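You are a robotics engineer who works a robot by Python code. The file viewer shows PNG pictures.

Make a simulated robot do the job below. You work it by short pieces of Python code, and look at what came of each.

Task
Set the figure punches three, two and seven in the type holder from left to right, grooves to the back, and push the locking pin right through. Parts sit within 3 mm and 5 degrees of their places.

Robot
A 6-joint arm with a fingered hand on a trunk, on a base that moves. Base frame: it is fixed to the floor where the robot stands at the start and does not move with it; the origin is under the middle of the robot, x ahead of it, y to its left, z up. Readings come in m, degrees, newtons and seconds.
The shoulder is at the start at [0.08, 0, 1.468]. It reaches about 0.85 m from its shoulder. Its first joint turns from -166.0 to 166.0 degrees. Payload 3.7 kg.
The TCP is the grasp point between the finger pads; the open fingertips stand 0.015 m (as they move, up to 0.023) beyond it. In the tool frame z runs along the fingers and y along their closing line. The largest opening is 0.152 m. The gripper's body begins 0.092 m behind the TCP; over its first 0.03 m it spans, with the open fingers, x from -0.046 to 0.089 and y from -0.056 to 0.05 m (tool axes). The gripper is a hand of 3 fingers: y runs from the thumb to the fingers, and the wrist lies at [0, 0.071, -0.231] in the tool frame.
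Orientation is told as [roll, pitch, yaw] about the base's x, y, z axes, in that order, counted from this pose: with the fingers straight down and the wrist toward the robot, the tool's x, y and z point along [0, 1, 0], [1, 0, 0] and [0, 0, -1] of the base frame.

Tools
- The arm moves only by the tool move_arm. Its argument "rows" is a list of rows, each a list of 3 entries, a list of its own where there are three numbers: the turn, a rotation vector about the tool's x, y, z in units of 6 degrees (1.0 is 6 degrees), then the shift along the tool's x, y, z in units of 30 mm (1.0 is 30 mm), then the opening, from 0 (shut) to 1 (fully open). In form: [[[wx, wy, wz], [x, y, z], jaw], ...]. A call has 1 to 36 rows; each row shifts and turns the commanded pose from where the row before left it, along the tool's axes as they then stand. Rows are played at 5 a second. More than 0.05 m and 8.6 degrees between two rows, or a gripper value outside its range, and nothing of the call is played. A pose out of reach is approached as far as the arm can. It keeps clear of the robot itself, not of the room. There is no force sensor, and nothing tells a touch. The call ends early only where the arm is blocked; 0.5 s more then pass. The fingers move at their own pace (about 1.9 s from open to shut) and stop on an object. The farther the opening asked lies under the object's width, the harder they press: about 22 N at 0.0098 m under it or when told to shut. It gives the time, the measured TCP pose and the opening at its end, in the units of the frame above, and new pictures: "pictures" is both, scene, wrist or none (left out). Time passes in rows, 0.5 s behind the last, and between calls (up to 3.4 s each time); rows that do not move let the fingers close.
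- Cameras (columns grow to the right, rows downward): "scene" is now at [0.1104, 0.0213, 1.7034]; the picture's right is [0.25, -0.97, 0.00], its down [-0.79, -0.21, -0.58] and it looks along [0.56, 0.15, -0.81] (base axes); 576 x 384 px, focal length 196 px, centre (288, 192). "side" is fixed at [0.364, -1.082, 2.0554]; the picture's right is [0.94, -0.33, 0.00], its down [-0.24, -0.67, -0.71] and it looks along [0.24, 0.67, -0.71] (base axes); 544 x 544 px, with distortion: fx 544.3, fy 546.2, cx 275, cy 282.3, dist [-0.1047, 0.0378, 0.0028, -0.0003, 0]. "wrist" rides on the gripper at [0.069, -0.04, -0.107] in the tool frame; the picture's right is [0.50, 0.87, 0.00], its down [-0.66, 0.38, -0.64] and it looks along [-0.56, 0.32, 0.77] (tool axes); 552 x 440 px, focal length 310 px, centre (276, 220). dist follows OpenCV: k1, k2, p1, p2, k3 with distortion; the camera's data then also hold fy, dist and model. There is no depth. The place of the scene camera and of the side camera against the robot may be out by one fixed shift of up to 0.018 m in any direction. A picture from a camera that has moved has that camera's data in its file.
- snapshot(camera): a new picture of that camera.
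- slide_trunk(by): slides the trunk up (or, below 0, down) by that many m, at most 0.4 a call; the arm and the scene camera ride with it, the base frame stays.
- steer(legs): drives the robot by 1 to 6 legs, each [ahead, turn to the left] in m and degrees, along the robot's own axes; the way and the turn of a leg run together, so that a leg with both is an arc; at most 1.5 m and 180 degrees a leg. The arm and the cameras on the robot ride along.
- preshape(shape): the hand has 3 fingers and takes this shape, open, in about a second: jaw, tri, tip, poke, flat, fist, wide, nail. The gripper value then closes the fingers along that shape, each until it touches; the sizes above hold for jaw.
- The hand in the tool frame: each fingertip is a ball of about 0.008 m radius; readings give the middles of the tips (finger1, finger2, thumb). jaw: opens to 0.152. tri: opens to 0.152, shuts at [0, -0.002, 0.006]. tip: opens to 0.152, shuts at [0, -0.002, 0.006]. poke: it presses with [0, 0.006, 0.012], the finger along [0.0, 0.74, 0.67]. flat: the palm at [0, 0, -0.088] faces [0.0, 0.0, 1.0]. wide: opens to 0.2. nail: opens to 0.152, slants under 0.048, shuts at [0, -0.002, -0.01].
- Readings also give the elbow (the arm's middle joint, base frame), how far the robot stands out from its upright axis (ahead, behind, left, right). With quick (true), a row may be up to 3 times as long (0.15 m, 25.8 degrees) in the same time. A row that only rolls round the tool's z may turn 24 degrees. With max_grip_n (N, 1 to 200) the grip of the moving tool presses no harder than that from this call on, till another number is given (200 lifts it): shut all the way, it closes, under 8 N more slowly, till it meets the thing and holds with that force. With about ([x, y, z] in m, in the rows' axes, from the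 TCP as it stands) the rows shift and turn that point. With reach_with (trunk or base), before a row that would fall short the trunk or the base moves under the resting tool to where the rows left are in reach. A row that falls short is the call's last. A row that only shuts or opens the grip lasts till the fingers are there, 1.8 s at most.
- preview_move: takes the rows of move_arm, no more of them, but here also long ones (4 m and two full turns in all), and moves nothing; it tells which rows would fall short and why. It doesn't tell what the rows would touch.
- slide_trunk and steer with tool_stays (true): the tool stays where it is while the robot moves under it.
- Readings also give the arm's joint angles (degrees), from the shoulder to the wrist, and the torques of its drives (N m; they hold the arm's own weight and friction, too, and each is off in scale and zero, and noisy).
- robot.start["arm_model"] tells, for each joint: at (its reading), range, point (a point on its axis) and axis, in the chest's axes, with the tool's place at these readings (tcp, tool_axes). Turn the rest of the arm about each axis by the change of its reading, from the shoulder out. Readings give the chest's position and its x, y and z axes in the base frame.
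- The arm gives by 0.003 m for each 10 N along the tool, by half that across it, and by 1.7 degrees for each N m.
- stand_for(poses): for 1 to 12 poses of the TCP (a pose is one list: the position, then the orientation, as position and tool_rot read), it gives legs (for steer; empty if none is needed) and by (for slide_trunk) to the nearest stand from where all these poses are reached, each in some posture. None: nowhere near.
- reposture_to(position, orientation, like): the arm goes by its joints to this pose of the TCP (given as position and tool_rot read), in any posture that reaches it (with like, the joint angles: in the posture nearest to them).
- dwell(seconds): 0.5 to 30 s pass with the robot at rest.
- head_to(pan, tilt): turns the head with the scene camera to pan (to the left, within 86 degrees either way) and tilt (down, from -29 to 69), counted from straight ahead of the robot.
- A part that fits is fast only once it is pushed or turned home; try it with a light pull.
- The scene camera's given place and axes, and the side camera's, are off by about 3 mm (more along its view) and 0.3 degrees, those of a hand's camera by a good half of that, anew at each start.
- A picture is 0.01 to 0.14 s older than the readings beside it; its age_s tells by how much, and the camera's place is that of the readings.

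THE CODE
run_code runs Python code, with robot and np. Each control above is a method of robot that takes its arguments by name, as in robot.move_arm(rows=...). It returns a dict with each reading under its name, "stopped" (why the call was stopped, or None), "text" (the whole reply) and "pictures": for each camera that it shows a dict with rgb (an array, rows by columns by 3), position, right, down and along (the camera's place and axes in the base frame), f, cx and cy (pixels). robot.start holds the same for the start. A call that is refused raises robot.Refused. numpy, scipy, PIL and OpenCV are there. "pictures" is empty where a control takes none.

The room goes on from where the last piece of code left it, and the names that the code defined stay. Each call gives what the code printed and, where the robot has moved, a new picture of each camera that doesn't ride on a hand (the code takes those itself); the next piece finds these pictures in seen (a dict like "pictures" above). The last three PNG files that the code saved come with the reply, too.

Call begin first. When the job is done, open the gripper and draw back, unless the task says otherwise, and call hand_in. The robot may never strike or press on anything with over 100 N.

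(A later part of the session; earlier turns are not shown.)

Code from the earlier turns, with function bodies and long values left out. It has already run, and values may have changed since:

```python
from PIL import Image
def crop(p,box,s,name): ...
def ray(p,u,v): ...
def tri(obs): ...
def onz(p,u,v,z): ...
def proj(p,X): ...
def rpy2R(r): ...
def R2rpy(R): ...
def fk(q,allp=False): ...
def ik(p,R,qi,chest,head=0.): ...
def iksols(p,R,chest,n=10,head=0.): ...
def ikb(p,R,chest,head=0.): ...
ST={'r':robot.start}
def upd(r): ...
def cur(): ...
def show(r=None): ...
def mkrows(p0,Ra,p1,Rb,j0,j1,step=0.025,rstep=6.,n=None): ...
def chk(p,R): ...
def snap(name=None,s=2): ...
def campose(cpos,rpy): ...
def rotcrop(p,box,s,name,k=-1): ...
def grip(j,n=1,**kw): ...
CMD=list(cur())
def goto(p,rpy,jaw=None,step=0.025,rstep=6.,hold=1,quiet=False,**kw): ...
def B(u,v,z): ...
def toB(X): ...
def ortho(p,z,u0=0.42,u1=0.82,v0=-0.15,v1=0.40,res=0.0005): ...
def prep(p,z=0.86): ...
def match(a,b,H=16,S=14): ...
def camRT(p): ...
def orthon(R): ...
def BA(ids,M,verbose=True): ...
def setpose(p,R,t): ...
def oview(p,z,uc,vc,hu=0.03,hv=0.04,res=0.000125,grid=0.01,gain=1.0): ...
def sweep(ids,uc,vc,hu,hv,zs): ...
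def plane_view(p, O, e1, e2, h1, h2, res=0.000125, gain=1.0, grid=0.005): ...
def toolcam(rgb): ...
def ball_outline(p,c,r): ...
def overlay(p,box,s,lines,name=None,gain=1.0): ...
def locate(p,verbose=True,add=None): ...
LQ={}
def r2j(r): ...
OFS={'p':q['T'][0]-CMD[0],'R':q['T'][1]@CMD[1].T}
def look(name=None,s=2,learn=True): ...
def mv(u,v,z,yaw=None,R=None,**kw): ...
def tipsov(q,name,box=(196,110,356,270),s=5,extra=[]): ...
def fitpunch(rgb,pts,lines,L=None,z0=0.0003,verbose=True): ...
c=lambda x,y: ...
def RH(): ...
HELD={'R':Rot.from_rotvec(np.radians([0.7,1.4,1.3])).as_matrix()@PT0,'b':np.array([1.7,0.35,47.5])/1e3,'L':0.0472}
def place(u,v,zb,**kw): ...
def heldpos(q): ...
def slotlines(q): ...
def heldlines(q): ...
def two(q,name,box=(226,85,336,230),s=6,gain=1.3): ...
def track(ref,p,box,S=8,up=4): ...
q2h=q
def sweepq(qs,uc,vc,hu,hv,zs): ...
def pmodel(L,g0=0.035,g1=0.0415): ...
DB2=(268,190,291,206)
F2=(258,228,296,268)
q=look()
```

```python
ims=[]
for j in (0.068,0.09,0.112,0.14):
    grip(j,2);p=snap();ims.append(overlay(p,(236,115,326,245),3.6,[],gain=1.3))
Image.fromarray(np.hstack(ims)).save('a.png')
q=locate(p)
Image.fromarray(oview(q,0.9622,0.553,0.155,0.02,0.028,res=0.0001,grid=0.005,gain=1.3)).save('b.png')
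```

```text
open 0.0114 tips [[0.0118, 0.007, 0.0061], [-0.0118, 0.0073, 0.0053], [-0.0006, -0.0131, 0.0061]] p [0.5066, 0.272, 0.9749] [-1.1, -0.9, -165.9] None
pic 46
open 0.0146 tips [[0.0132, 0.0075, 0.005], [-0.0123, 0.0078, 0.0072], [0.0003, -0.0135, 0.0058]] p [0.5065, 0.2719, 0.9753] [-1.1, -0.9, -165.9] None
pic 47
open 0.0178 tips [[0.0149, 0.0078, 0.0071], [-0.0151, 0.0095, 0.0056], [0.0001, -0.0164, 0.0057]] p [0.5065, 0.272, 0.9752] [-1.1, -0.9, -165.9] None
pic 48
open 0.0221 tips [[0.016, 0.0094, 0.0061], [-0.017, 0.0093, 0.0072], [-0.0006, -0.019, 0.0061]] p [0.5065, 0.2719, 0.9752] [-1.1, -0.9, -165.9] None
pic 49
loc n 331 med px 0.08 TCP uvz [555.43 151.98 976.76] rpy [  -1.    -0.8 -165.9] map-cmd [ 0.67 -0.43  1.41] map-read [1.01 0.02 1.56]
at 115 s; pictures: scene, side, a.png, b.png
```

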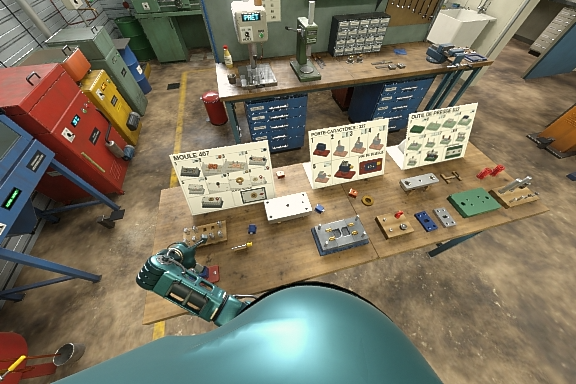

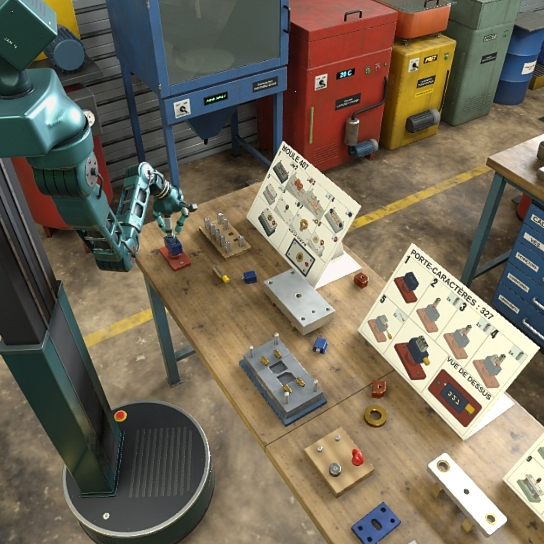

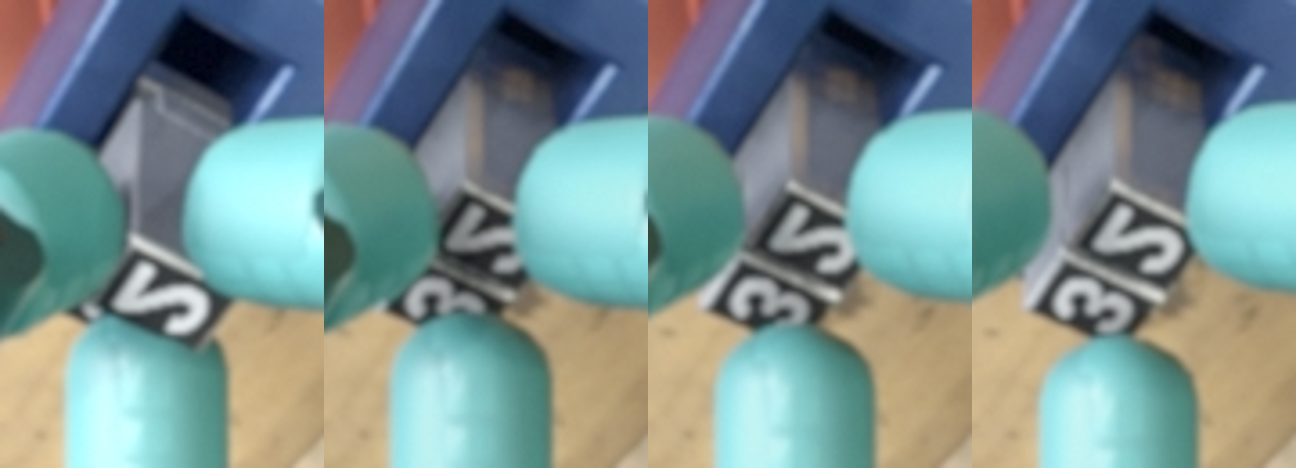

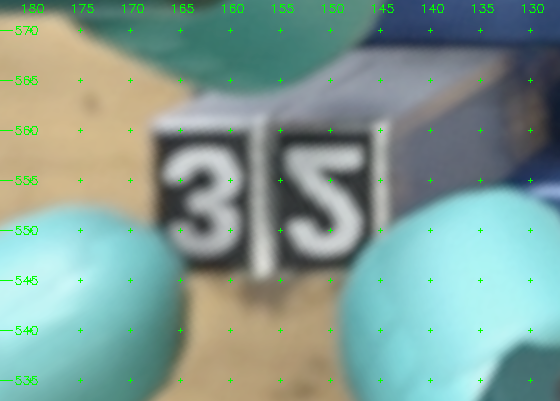

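```python
goto(CMD[0]+[0,0,0.025],CMD[1],step=0.006,jaw=r2j(0.020),hold=0)
mv(540,185,1000,yaw=180,hold=2);qb=look()
mv(535,198,1000,yaw=180,hold=2);qc=look()
Image.fromarray(np.vstack([np.hstack([oview(q,z,0.553,0.148,0.014,0.026,res=0.00009,grid=0.005,gain=1.5) for q in (qb,qc)]) for z in (0.9622,0.9355,0.912)])).save('a.png')
```

```text
t 116.8 p [0.5059, 0.2714, 1.0005] open 0.0248 q [-80.2, 14.2, 0.0, 102.6, -28.5, -88.8, -136.0] err mm [-0.8 -1.   0.2] deg [ 0.04  0.09 -0.28] 
t 117.9 p [0.4845, 0.3005, 0.9992] open 0.0248 q [-87.0, 19.7, 0.0, 93.6, -38.0, -96.3, -118.9] err mm [ 0.2 -0.7  0.4] deg [ 0.16 -0.32 -0.47] 
pic 50
loc n 269 med px 0.08 TCP uvz [540.01 185.27 999.53] rpy [  0.01   0.32 179.96] map-cmd [ 0.69 -0.2   0.75] map-read [0.65 0.52 0.33]
t 118.8 p [0.4758, 0.3123, 1.0005] open 0.0248 q [-88.5, 21.3, 0.0, 91.5, -38.0, -97.0, -117.5] err mm [-0.8 -0.2  1.2] deg [-0.05 -0.14 -0.31] 
pic 51
loc n 266 med px 0.07 TCP uvz [ 534.18  198.62 1000.95] rpy [ -0.04  -0.19 179.98] map-cmd [-0.14  0.41  1.7 ] map-read [0.66 0.42 0.45]
at 119 s; pictures: scene, side, a.png
```

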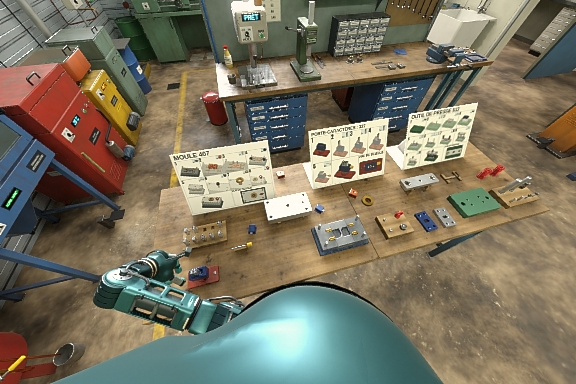

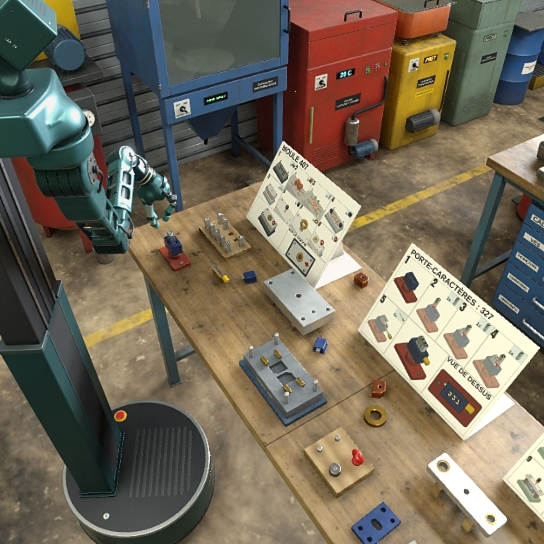

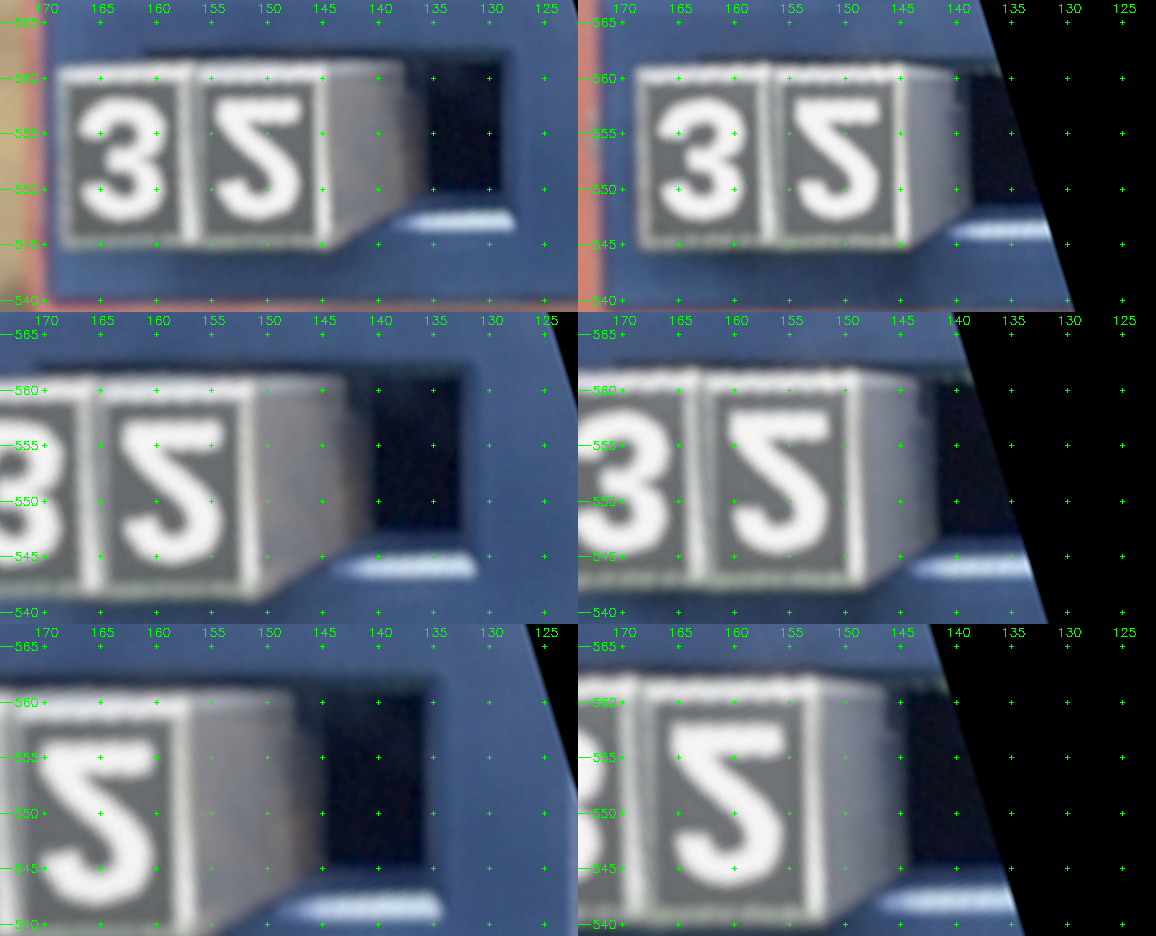

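```python
mv(630,150,1005,hold=0,step=0.03)
mv(707.8,141.6,960,step=0.025,hold=1)
q=look()
mv(707.8,141.6,934,step=0.008,hold=2)
q=look()
im=oview(q,0.916,0.708,0.1415,0.014,0.014,res=0.00007,grid=0.005)
mv(707.8,141.6,921,step=0.004,hold=2)
q=look('b.png')
Image.fromarray(np.hstack([im,oview(q,0.916,0.708,0.1415,0.014,0.014,res=0.00007,grid=0.005)])).save('a.png')
```

```text
t 120.1 p [0.5808, 0.2862, 1.0056] open 0.0248 q [-72.3, 22.7, 0.0, 90.3, -26.0, -82.4, -141.0] err mm [-0.  -0.3  2.3] deg [-0.05  0.05 -0.03] 
t 121.5 p [0.657, 0.2947, 0.9595] open 0.0248 q [-65.2, 31.5, 0.0, 64.9, -24.5, -64.5, -140.0] err mm [-1.5 -1.   1.2] deg [-0.05  0.05 -0.13] 
pic 52
loc n 319 med px 0.06 TCP uvz [707.24 140.15 958.75] rpy [   0.03   -0.28 -166.38] map-cmd [-0.69 -1.03  0.45] map-read [ 1.03 -0.43 -0.75]
t 123.0 p [0.6573, 0.2962, 0.9338] open 0.0248 q [-65.6, 32.0, 0.0, 58.6, -26.8, -59.3, -136.1] err mm [-1.5 -1.   0.2] deg [-0.11 -0.29 -0.41] 
pic 53
loc n 332 med px 0.06 TCP uvz [707.29 141.57 934.49] rpy [   0.21    0.25 -166.85] map-cmd [-1.2  -1.07  0.93] map-read [ 0.46 -0.42  0.69]
t 124.3 p [0.6577, 0.2982, 0.9204] open 0.0248 q [-65.2, 32.9, 0.0, 54.0, -26.6, -55.7, -135.2] err mm [-1.6  0.8  0.3] deg [ 0.09  0.12 -0.26] 
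pic 54
loc n 284 med px 0.06 TCP uvz [708.86 143.11 920.49] rpy [  -0.31   -0.27 -166.27] map-cmd [-0.14  0.44  0.43] map-read [ 1.19 -0.73  0.09]
at 124 s; pictures: scene, side, b.png, a.png
```

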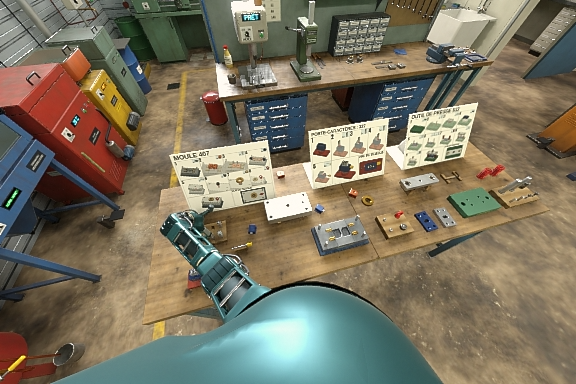

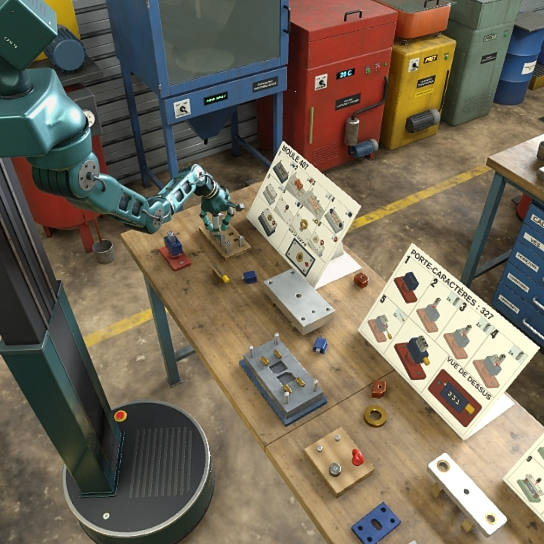

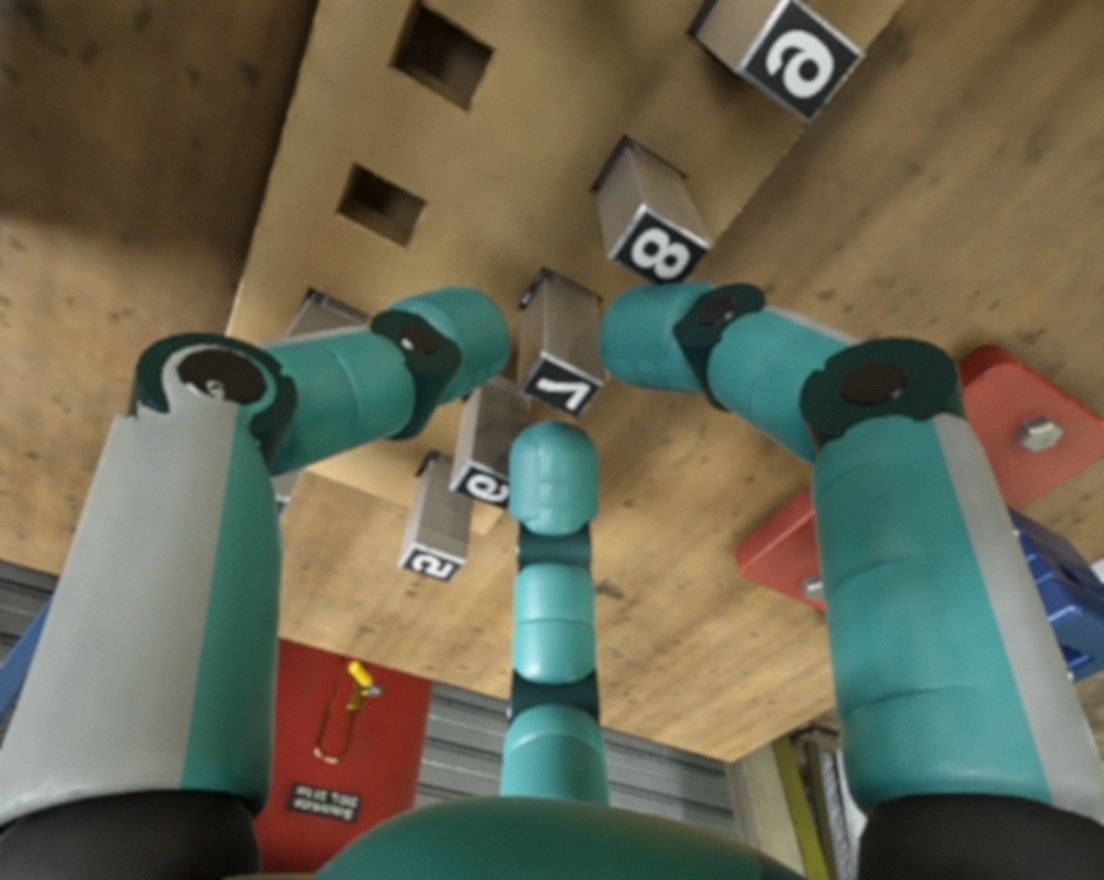

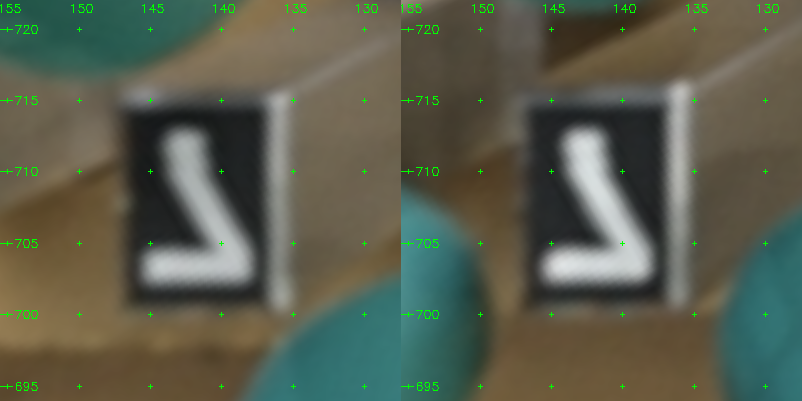

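```python
tgt=np.array([707.2,141.8,917.6])
OFS['p']=B(-0.0005,-0.0003,0.0008);OFS['R']=np.eye(3)
for it in range(3):
    mv(*tgt,step=0.001,hold=2);q=look()
    if np.abs(toB(q['T'][0])*1e3-tgt).max()<0.7: break
q7pre=q
r=grip(0.0,2,max_grip_n=10);r=grip(0.0,2)
q=look(learn=False);q7post=q
Image.fromarray(np.hstack([overlay(p,(236,115,326,230),6,[]) for p in (q7pre,q7post)])).save('a.png')
goto(CMD[0]+[0,0,0.006],CMD[1],step=0.002,hold=2)
p=snap();tr=track(q7post,p,DB2);print(tr,ST['r']['fingertips'])
if abs(tr[1])<1.5:
    goto(CMD[0]+[0,0,0.014],CMD[1],step=0.003,hold=0)
    goto(CMD[0]+[0,0,0.085],CMD[1],step=0.010,hold=1)
    mv(640,141,1026,step=0.012,hold=2)
    q=look();print(track(q7post,q,DB2),ST['r']['fingertips']);overlay(q,(236,110,326,230),8,[],'b.png',gain=1.0);q7h=q
```

```text
t 125.6 p [0.6583, 0.2961, 0.9178] open 0.0248 q [-65.5, 32.6, 0.0, 53.8, -27.7, -55.3, -133.9] err mm [ 0.2 -0.4  1. ] deg [ 0.29 -0.34 -0.1 ] 
pic 55
loc n 266 med px 0.05 TCP uvz [707.88 142.74 917.66] rpy [  -0.21    0.27 -166.76] map-cmd [0.18 0.64 0.86] map-read [ 0.09  1.08 -0.14]
t 126.5 p [0.6578, 0.2961, 0.9174] open 0.0248 q [-65.4, 32.9, 0.0, 53.4, -27.3, -55.7, -134.4] err mm [0.1 0.7 0.7] deg [ 0.1   0.05 -0.46] 
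pic 56
loc n 283 med px 0.06 TCP uvz [707.35 140.81 917.66] rpy [   0.15   -0.35 -166.78] map-cmd [ 0.33 -0.34  0.91] map-read [ 0.05 -0.96  0.26]
t 127.4 p [0.6565, 0.2966, 0.918] open 0.0248 q [-65.7, 32.6, 0.0, 54.0, -27.6, -55.7, -134.6] err mm [-0.8  0.2  1.3] deg [-0.18 -0.28 -0.04] 
pic 57
loc n 318 med px 0.06 TCP uvz [706.72 142.35 918.52] rpy [   0.25    0.17 -166.29] map-cmd [-0.14  0.2   1.84] map-read [ 0.58 -0.2   0.52]
open 0.014 tips [[0.0108, 0.0058, 0.0047], [-0.0119, 0.0068, 0.0057], [-0.0001, -0.0132, 0.0055]] p [0.6573, 0.2957, 0.9184] [0.4, 0.3, -166.3] None
open 0.014 tips [[0.0108, 0.0058, 0.0047], [-0.0119, 0.0068, 0.0057], [-0.0001, -0.0132, 0.0055]] p [0.6573, 0.2957, 0.9185] [0.4, 0.3, -166.3] None
pic 58
loc n 297 med px 0.07 TCP uvz [706.77 142.34 917.95] rpy [   0.28    0.14 -166.28] map-cmd [-0.09  0.2   1.26] map-read [ 0.05  0.85 -0.55]
t 130.6 p [0.6573, 0.2966, 0.9244] open 0.014 q [-65.7, 32.1, 0.0, 56.1, -27.1, -57.1, -135.4] err mm [0.  0.2 1.7] deg [-0.27 -0.3  -0.04] 
pic 59
(np.float64(0.0), np.float64(0.0), 1.0) [[0.0108, 0.0058, 0.0047], [-0.0119, 0.0068, 0.0057], [-0.0001, -0.0132, 0.0055]]
t 132.1 p [0.6563, 0.2977, 0.9386] open 0.0141 q [-65.7, 31.9, 0.0, 59.5, -26.3, -60.0, -137.1] err mm [-1.   1.3  1.9] deg [-0.27 -0.3  -0.04] 
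t 134.6 p [0.6567, 0.297, 1.0211] open 0.0141 q [-65.7, 32.6, 0.0, 76.8, -23.2, -76.3, -145.2] err mm [-0.6  0.6 -0.6] deg [-0.18 -0.28 -0.04] 
t 136.7 p [0.5917, 0.2794, 1.0246] open 0.0141 q [-70.9, 24.0, 0.0, 92.3, -25.4, -85.0, -143.2] err mm [-0.9 -0.8  0.4] deg [-0.2   0.06 -0.23] 
pic 60
loc n 298 med px 0.07 TCP uvz [ 640.01  141.17 1023.91] rpy [   0.13   -0.21 -166.76] map-cmd [-0.13  0.38 -0.26] map-read [ 0.87  0.92 -0.69]
(np.float64(0.25), np.float64(0.25), 0.99) [[0.0108, 0.0058, 0.0047], [-0.0119, 0.0068, 0.0057], [-0.0001, -0.0132, 0.0055]]
at 137 s; pictures: scene, side, a.png, b.png
```

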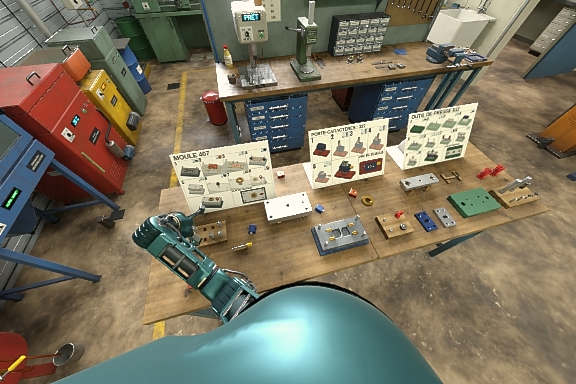

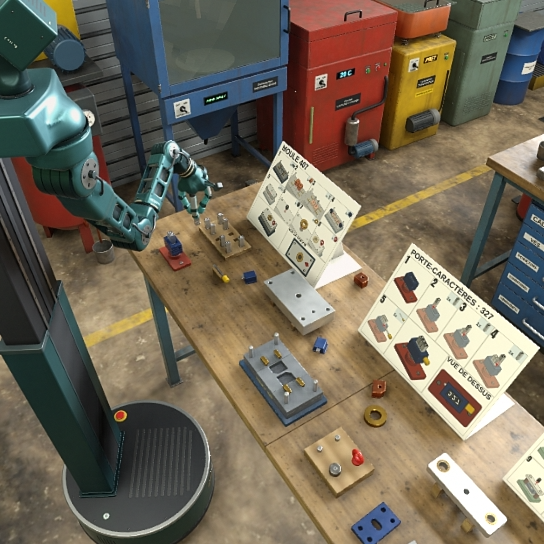

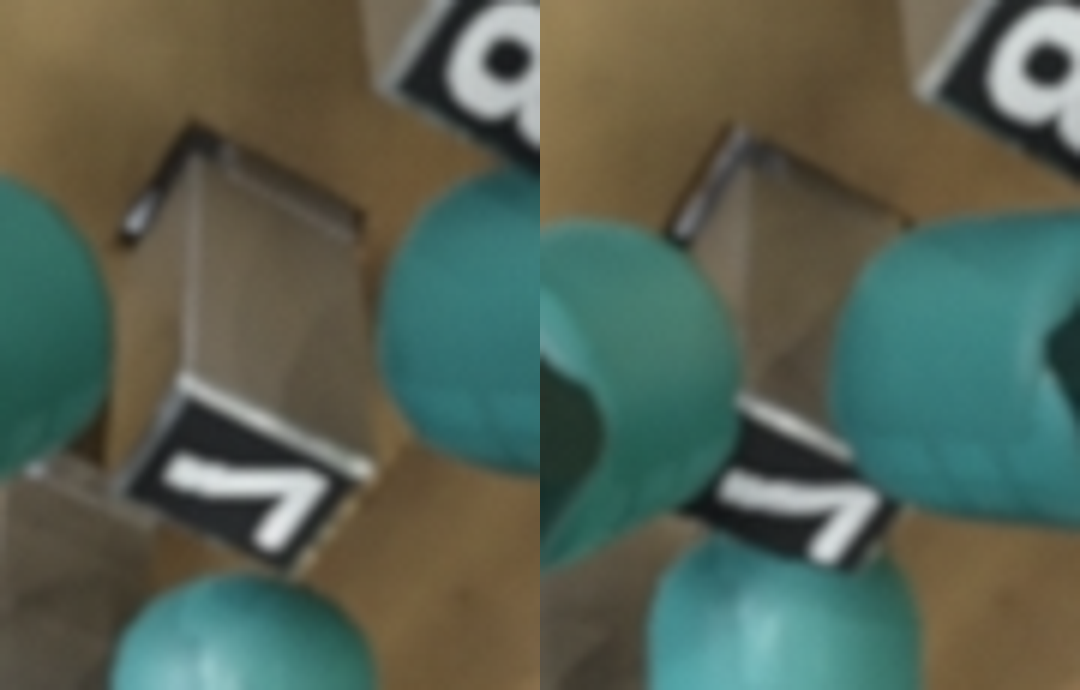

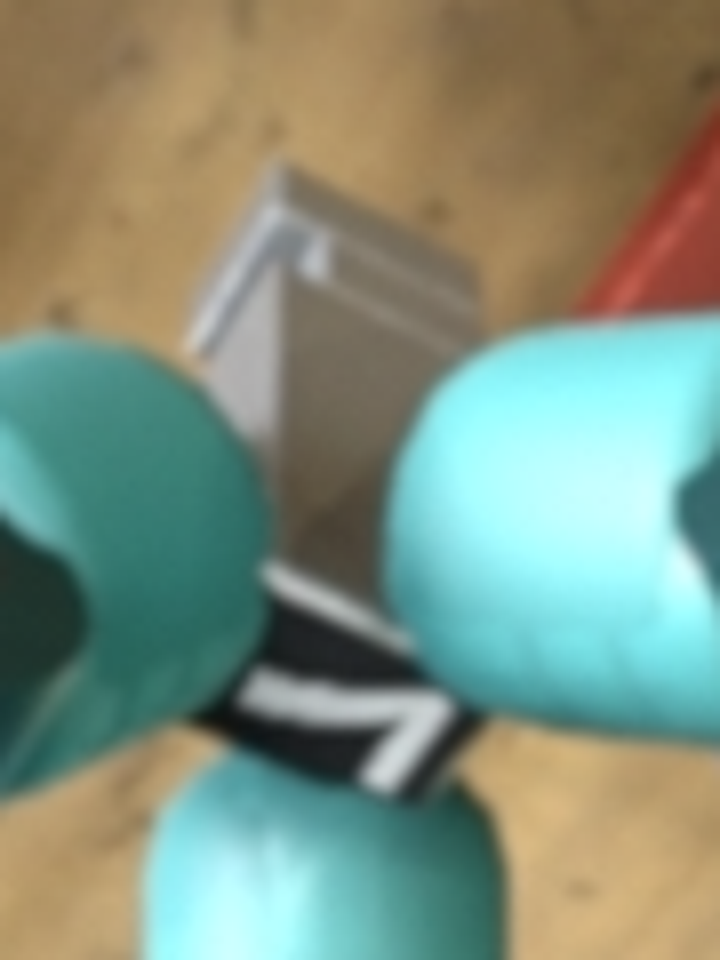

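```python
pts=[((0,0,0),c(343,711),1.0),((7.7,-5.7,-99),c(281,163),.5),((-7.7,-5.7,-99),c(477,268),.6)]
lines=[((7.7,-5.7,0),(7.7,-5.7,-40),c(280,320),.3),((7.7,-5.7,0),(7.7,-5.7,-40),c(278,540),.3),((8,-6,-35),(-8,-6,-35),c(340,291),.7),((8,-6,-35),(-8,-6,-35),c(445,348),.7),
 ((8,-5.7,-.3),(-8,-5.7,-.3),c(310,594),.3),((8,-5.7,-.3),(-8,-5.7,-.3),c(395,635),.3),((-8,-5.6,0),(-8,-5.6,-40),c(482,310),.5),((8,-6,-99),(8,6,-99),c(208,275),.5),((-7.6,-6,0),(-7.6,6,0),c(455,763),.5)]
R_,t_,L_,cam=fitpunch(q7h['rgb'],pts,lines,L=0.0497,z0=0.0013)
overlay(cam,(236,110,326,230),8,[proj(cam,m@R_.T+t_) for m in pmodel(L_)],'a.png');
HELD.update(R=R_,b=t_+R_@[0,0,-0.05],L=0.05)
def meanofs(): OFS['p']=B(0.0005,0.0,0.0010);OFS['R']=np.eye(3)
meanofs()
place(553.1,134.5,972,step=0.012,hold=1)
q=look(learn=False);heldpos(q)
place(553.1,135.5,941.5,step=0.005,hold=2)
q=look(learn=False);heldpos(q);two(q,'b.png');print(track(q7h,q,DB2))
```

```text
top [0.53 0.61 1.54] rot deg [0.42 0.49 1.45] L 49.7 bottom [ 0.95  0.25 51.23] res [-0.1  0.4  0.7 -0.5 -0.4  0.6 -0.   1.3  0.1 -0.2  0.8 -0.   0.1 -0.4  2.2  0.6  0.   0.1  0.1  0.3]
t 139.0 p [0.5082, 0.2557, 1.0227] open 0.014 q [-79.1, 13.4, 0.0, 108.8, -28.1, -92.8, -140.4] err mm [-0.9  0.6  0.2] deg [-0.09 -0.04  0.1 ] 
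pic 61
loc n 384 med px 0.07 TCP uvz [ 552.19  135.6  1022.58] rpy [  -0.51   -0.48 -165.02] map-cmd [-1.01  0.56  0.04] map-read [-0.27 -0.19 -0.12]
  bottom uvz [551.53 135.07 971.04] tilt(u,v,z) [ 0.01  0.06 -0.02]
t 141.3 p [0.5063, 0.2558, 0.9913] open 0.0136 q [-79.2, 11.6, 0.0, 104.2, -28.1, -87.2, -137.4] err mm [-2.6 -0.3 -0.7] deg [-0.09 -0.04  0.1 ] 
pic 62
loc n 311 med px 0.07 TCP uvz [551.81 135.98 991.74] rpy [  -0.47   -0.46 -165.02] map-cmd [-1.39 -0.05 -0.29] map-read [ 1.18 -0.33  0.44]
  bottom uvz [551.16 135.43 940.21] tilt(u,v,z) [-0.02  0.05 -0.02]
(np.float64(0.0), np.float64(-0.25), 0.99)
at 141 s; pictures: scene, side, a.png, b.png
```

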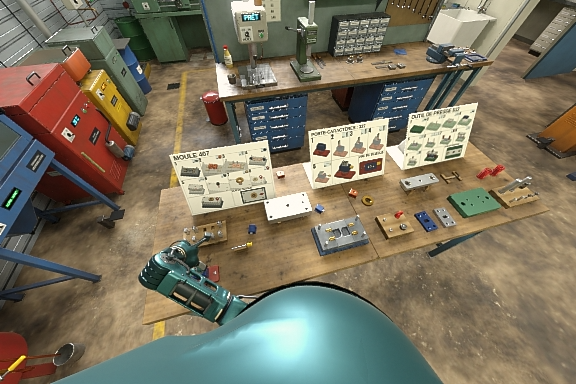

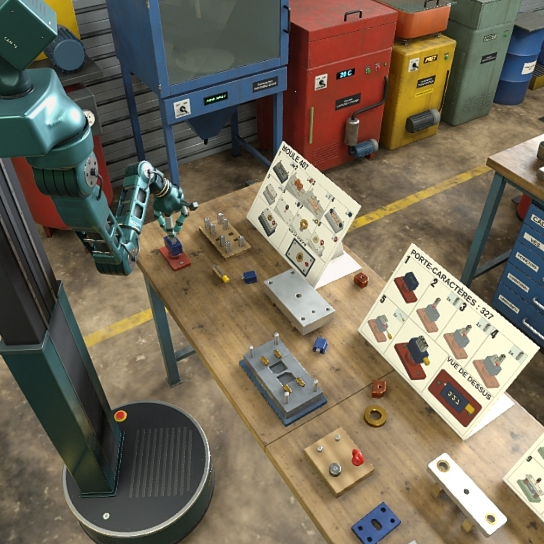

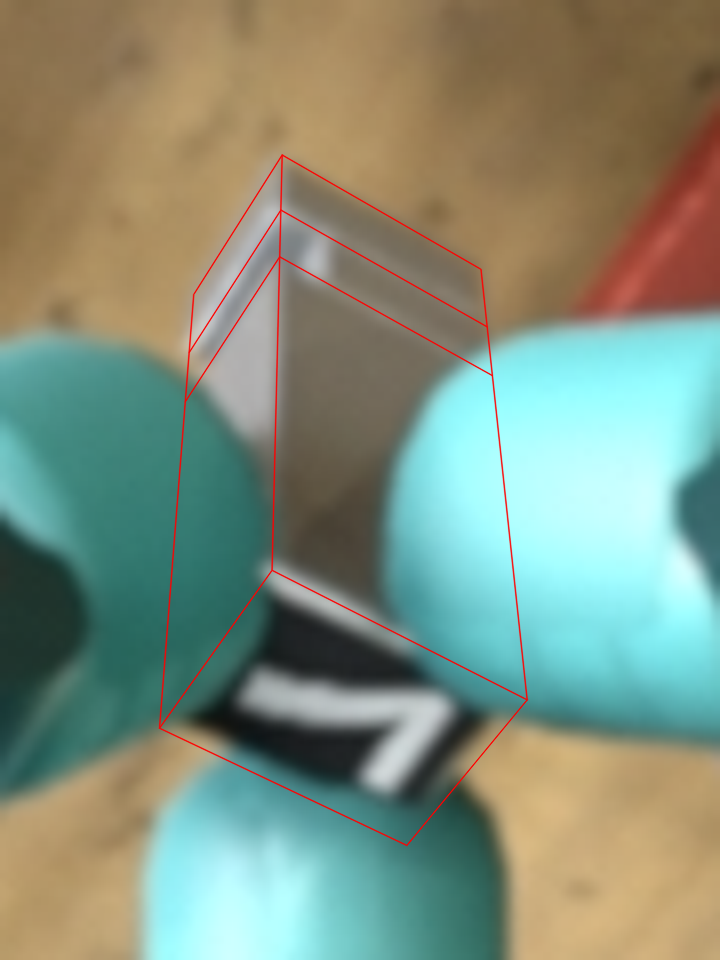

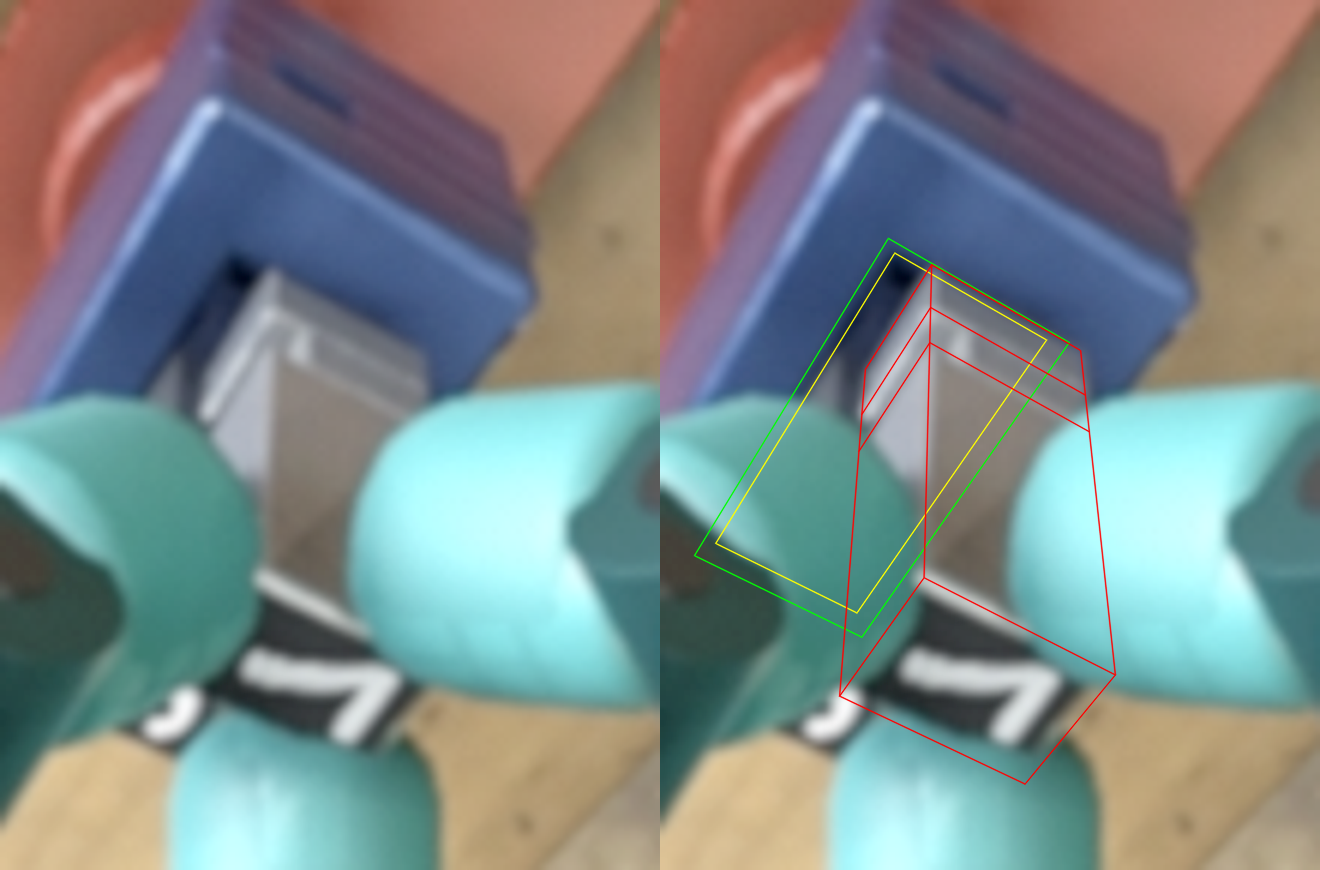

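```python
OFS['p']=B(-0.001,0.0001,0.0001)
place(553.1,138.4,939.5,step=0.0012,hold=2)
q=look(learn=False);heldpos(q);two(q,'a.png');print(track(q7h,q,DB2))
```

```text
t 142.8 p [0.5089, 0.2595, 0.9904] open 0.0141 q [-79.3, 12.2, 0.0, 103.1, -28.2, -86.8, -137.1] err mm [-0.8  0.3 -0.5] deg [-0.09 -0.04  0.1 ] 
pic 63
loc n 335 med px 0.07 TCP uvz [554.12 139.54 990.71] rpy [  -0.5    -0.5  -165.02] map-cmd [-0.59  0.71 -0.22] map-read [0.13 0.21 0.31]
  bottom uvz [553.44 139.01 939.18] tilt(u,v,z) [-0.    0.09 -0.02]
(np.float64(0.0), np.float64(0.0), 1.0)
at 143 s; pictures: scene, side, a.png
```

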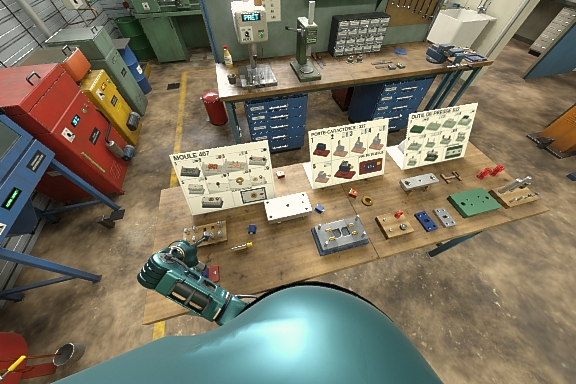

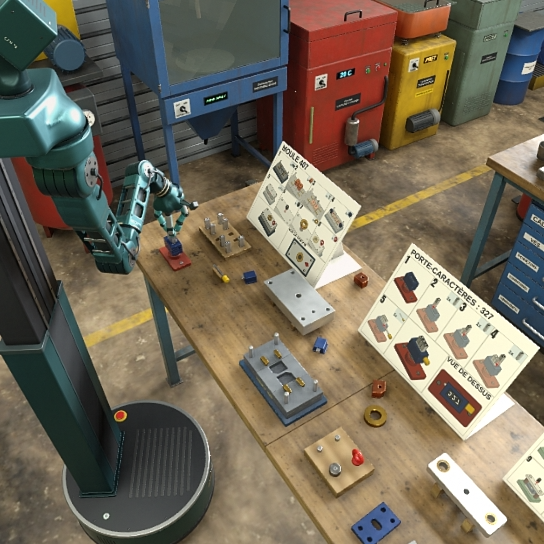

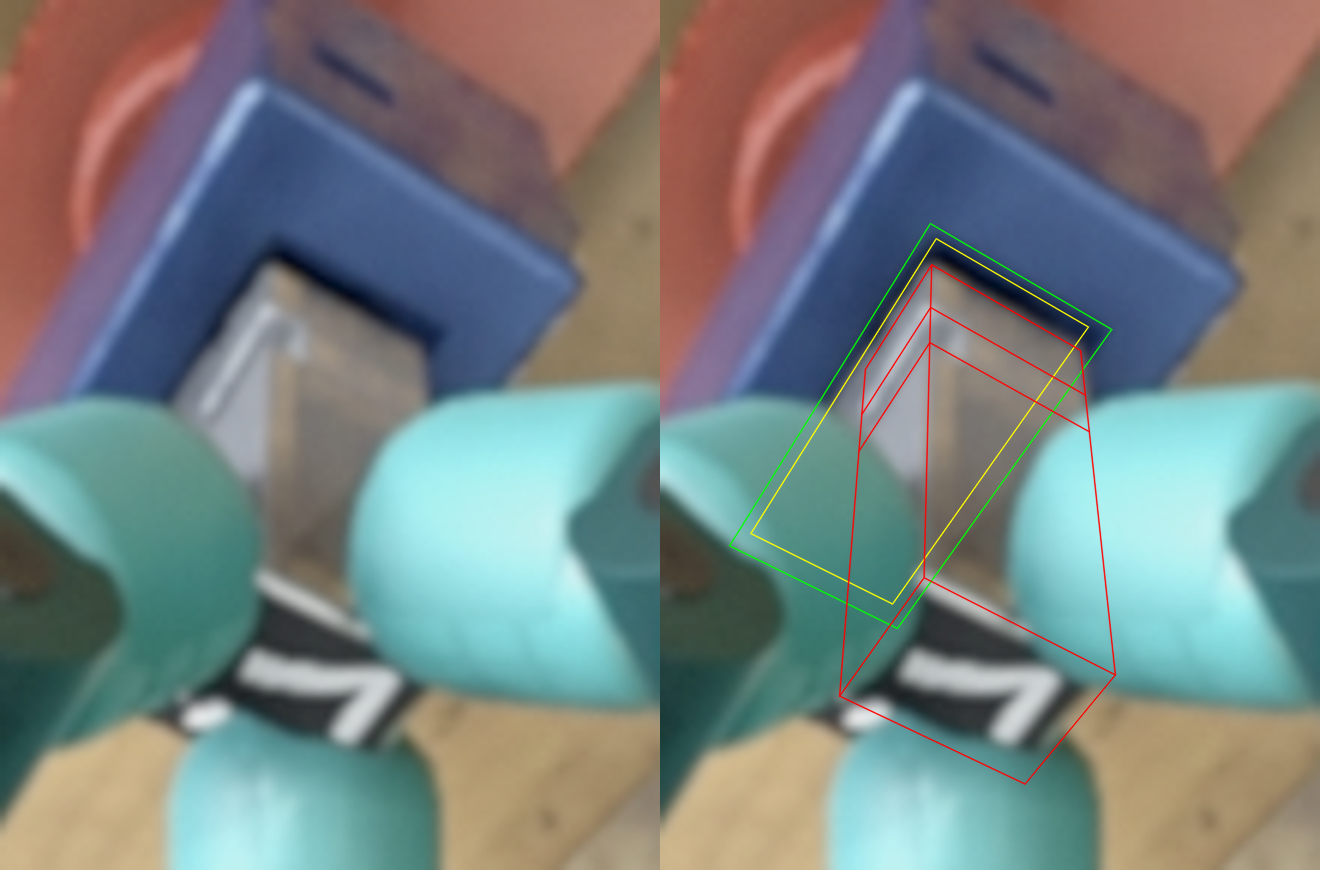

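```python
goto(CMD[0]+B(-0.0003,-0.0003,-0.005),CMD[1],step=0.001,hold=2)
q=look(learn=False);heldpos(q);two(q,'a.png');print(track(q7h,q,DB2),ST['r']['joint torques'])
```

```text
t 144.9 p [0.5083, 0.2591, 0.9854] open 0.0137 q [-79.3, 11.8, 0.0, 102.5, -28.2, -85.9, -136.5] err mm [-1.2  0.3 -0.5] deg [-0.09 -0.04  0.1 ] 
pic 64
loc n 346 med px 0.09 TCP uvz [553.43 139.05 985.59] rpy [  -0.53   -0.5  -165.02] map-cmd [-0.97  0.52 -0.34] map-read [ 0.11 -0.03  0.19]
  bottom uvz [552.74 138.55 934.06] tilt(u,v,z) [ 0.03  0.09 -0.02]
(np.float64(0.25), np.float64(-0.25), 1.0) [0.8, 12.12, 0.99, 11.03, -0.6, 0.66, 0.22]
at 145 s; pictures: scene, side, a.png
```

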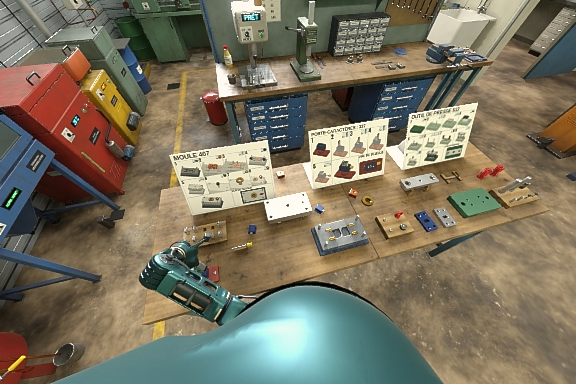

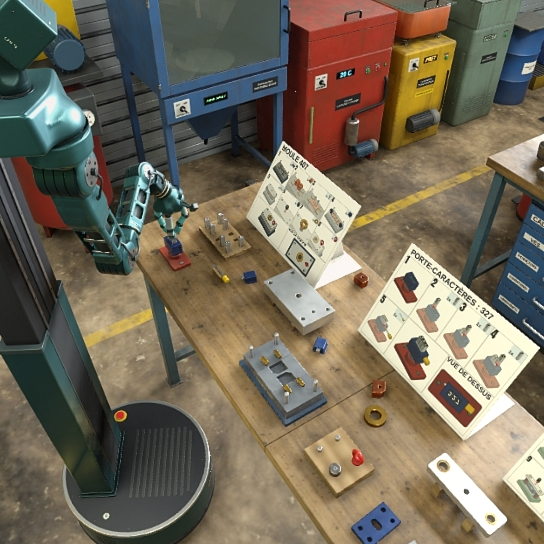

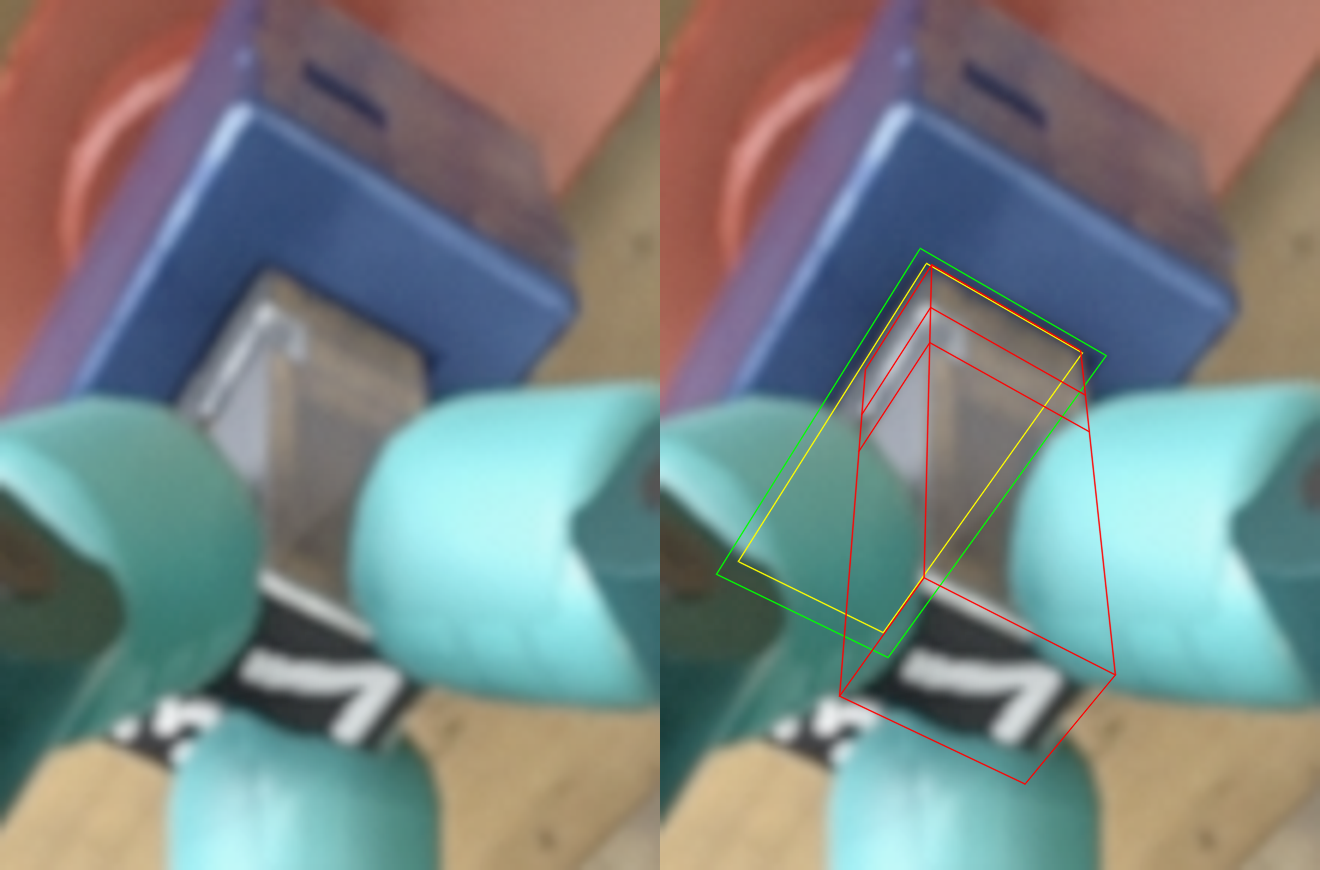

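```python
goto(CMD[0]+B(0.0002,0,-0.005),CMD[1],step=0.001,hold=2)
q=look(learn=False);b=heldpos(q);print(track(q7h,q,DB2),ST['r']['joint torques'])
goto(CMD[0]+B(0,0,(925.2-b[2])/1e3),CMD[1],step=0.001,hold=2)
q=look(learn=False);b=heldpos(q);print(track(q7h,q,DB2),ST['r']['joint torques']);two(q,'a.png')
```

```text
t 147.0 p [0.5076, 0.2579, 0.9809] open 0.0132 q [-79.2, 11.6, 0.0, 101.9, -28.2, -85.1, -136.2] err mm [-2.1 -1.  -0. ] deg [-0.09 -0.04  0.1 ] 
pic 65
loc n 327 med px 0.08 TCP uvz [553.8  138.77 981.51] rpy [  -0.51   -0.51 -165.01] map-cmd [-0.8   0.24  0.57] map-read [1.43 0.7  0.61]
  bottom uvz [553.11 138.25 929.98] tilt(u,v,z) [ 0.02  0.1  -0.02]
(np.float64(0.75), np.float64(-0.75), 0.99) [0.83, 11.56, 0.78, 11.03, -0.71, 0.7, 0.31]
t 148.9 p [0.509, 0.2604, 0.9763] open 0.0139 q [-79.2, 11.5, 0.0, 100.9, -28.3, -84.2, -135.7] err mm [-0.7  1.5  0.1] deg [-0.09 -0.04  0.1 ] 
pic 66
loc n 296 med px 0.08 TCP uvz [554.03 139.29 976.73] rpy [  -0.49   -0.5  -165.01] map-cmd [-0.57  0.75  0.57] map-read [-0.26 -0.91  0.43]
  bottom uvz [553.35 138.75 925.19] tilt(u,v,z) [-0.    0.09 -0.01]
(np.float64(0.75), np.float64(-0.75), 0.99) [1.32, 12.03, 0.62, 11.21, -0.74, 0.65, 0.19]
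at 149 s; pictures: scene, side, a.png
```

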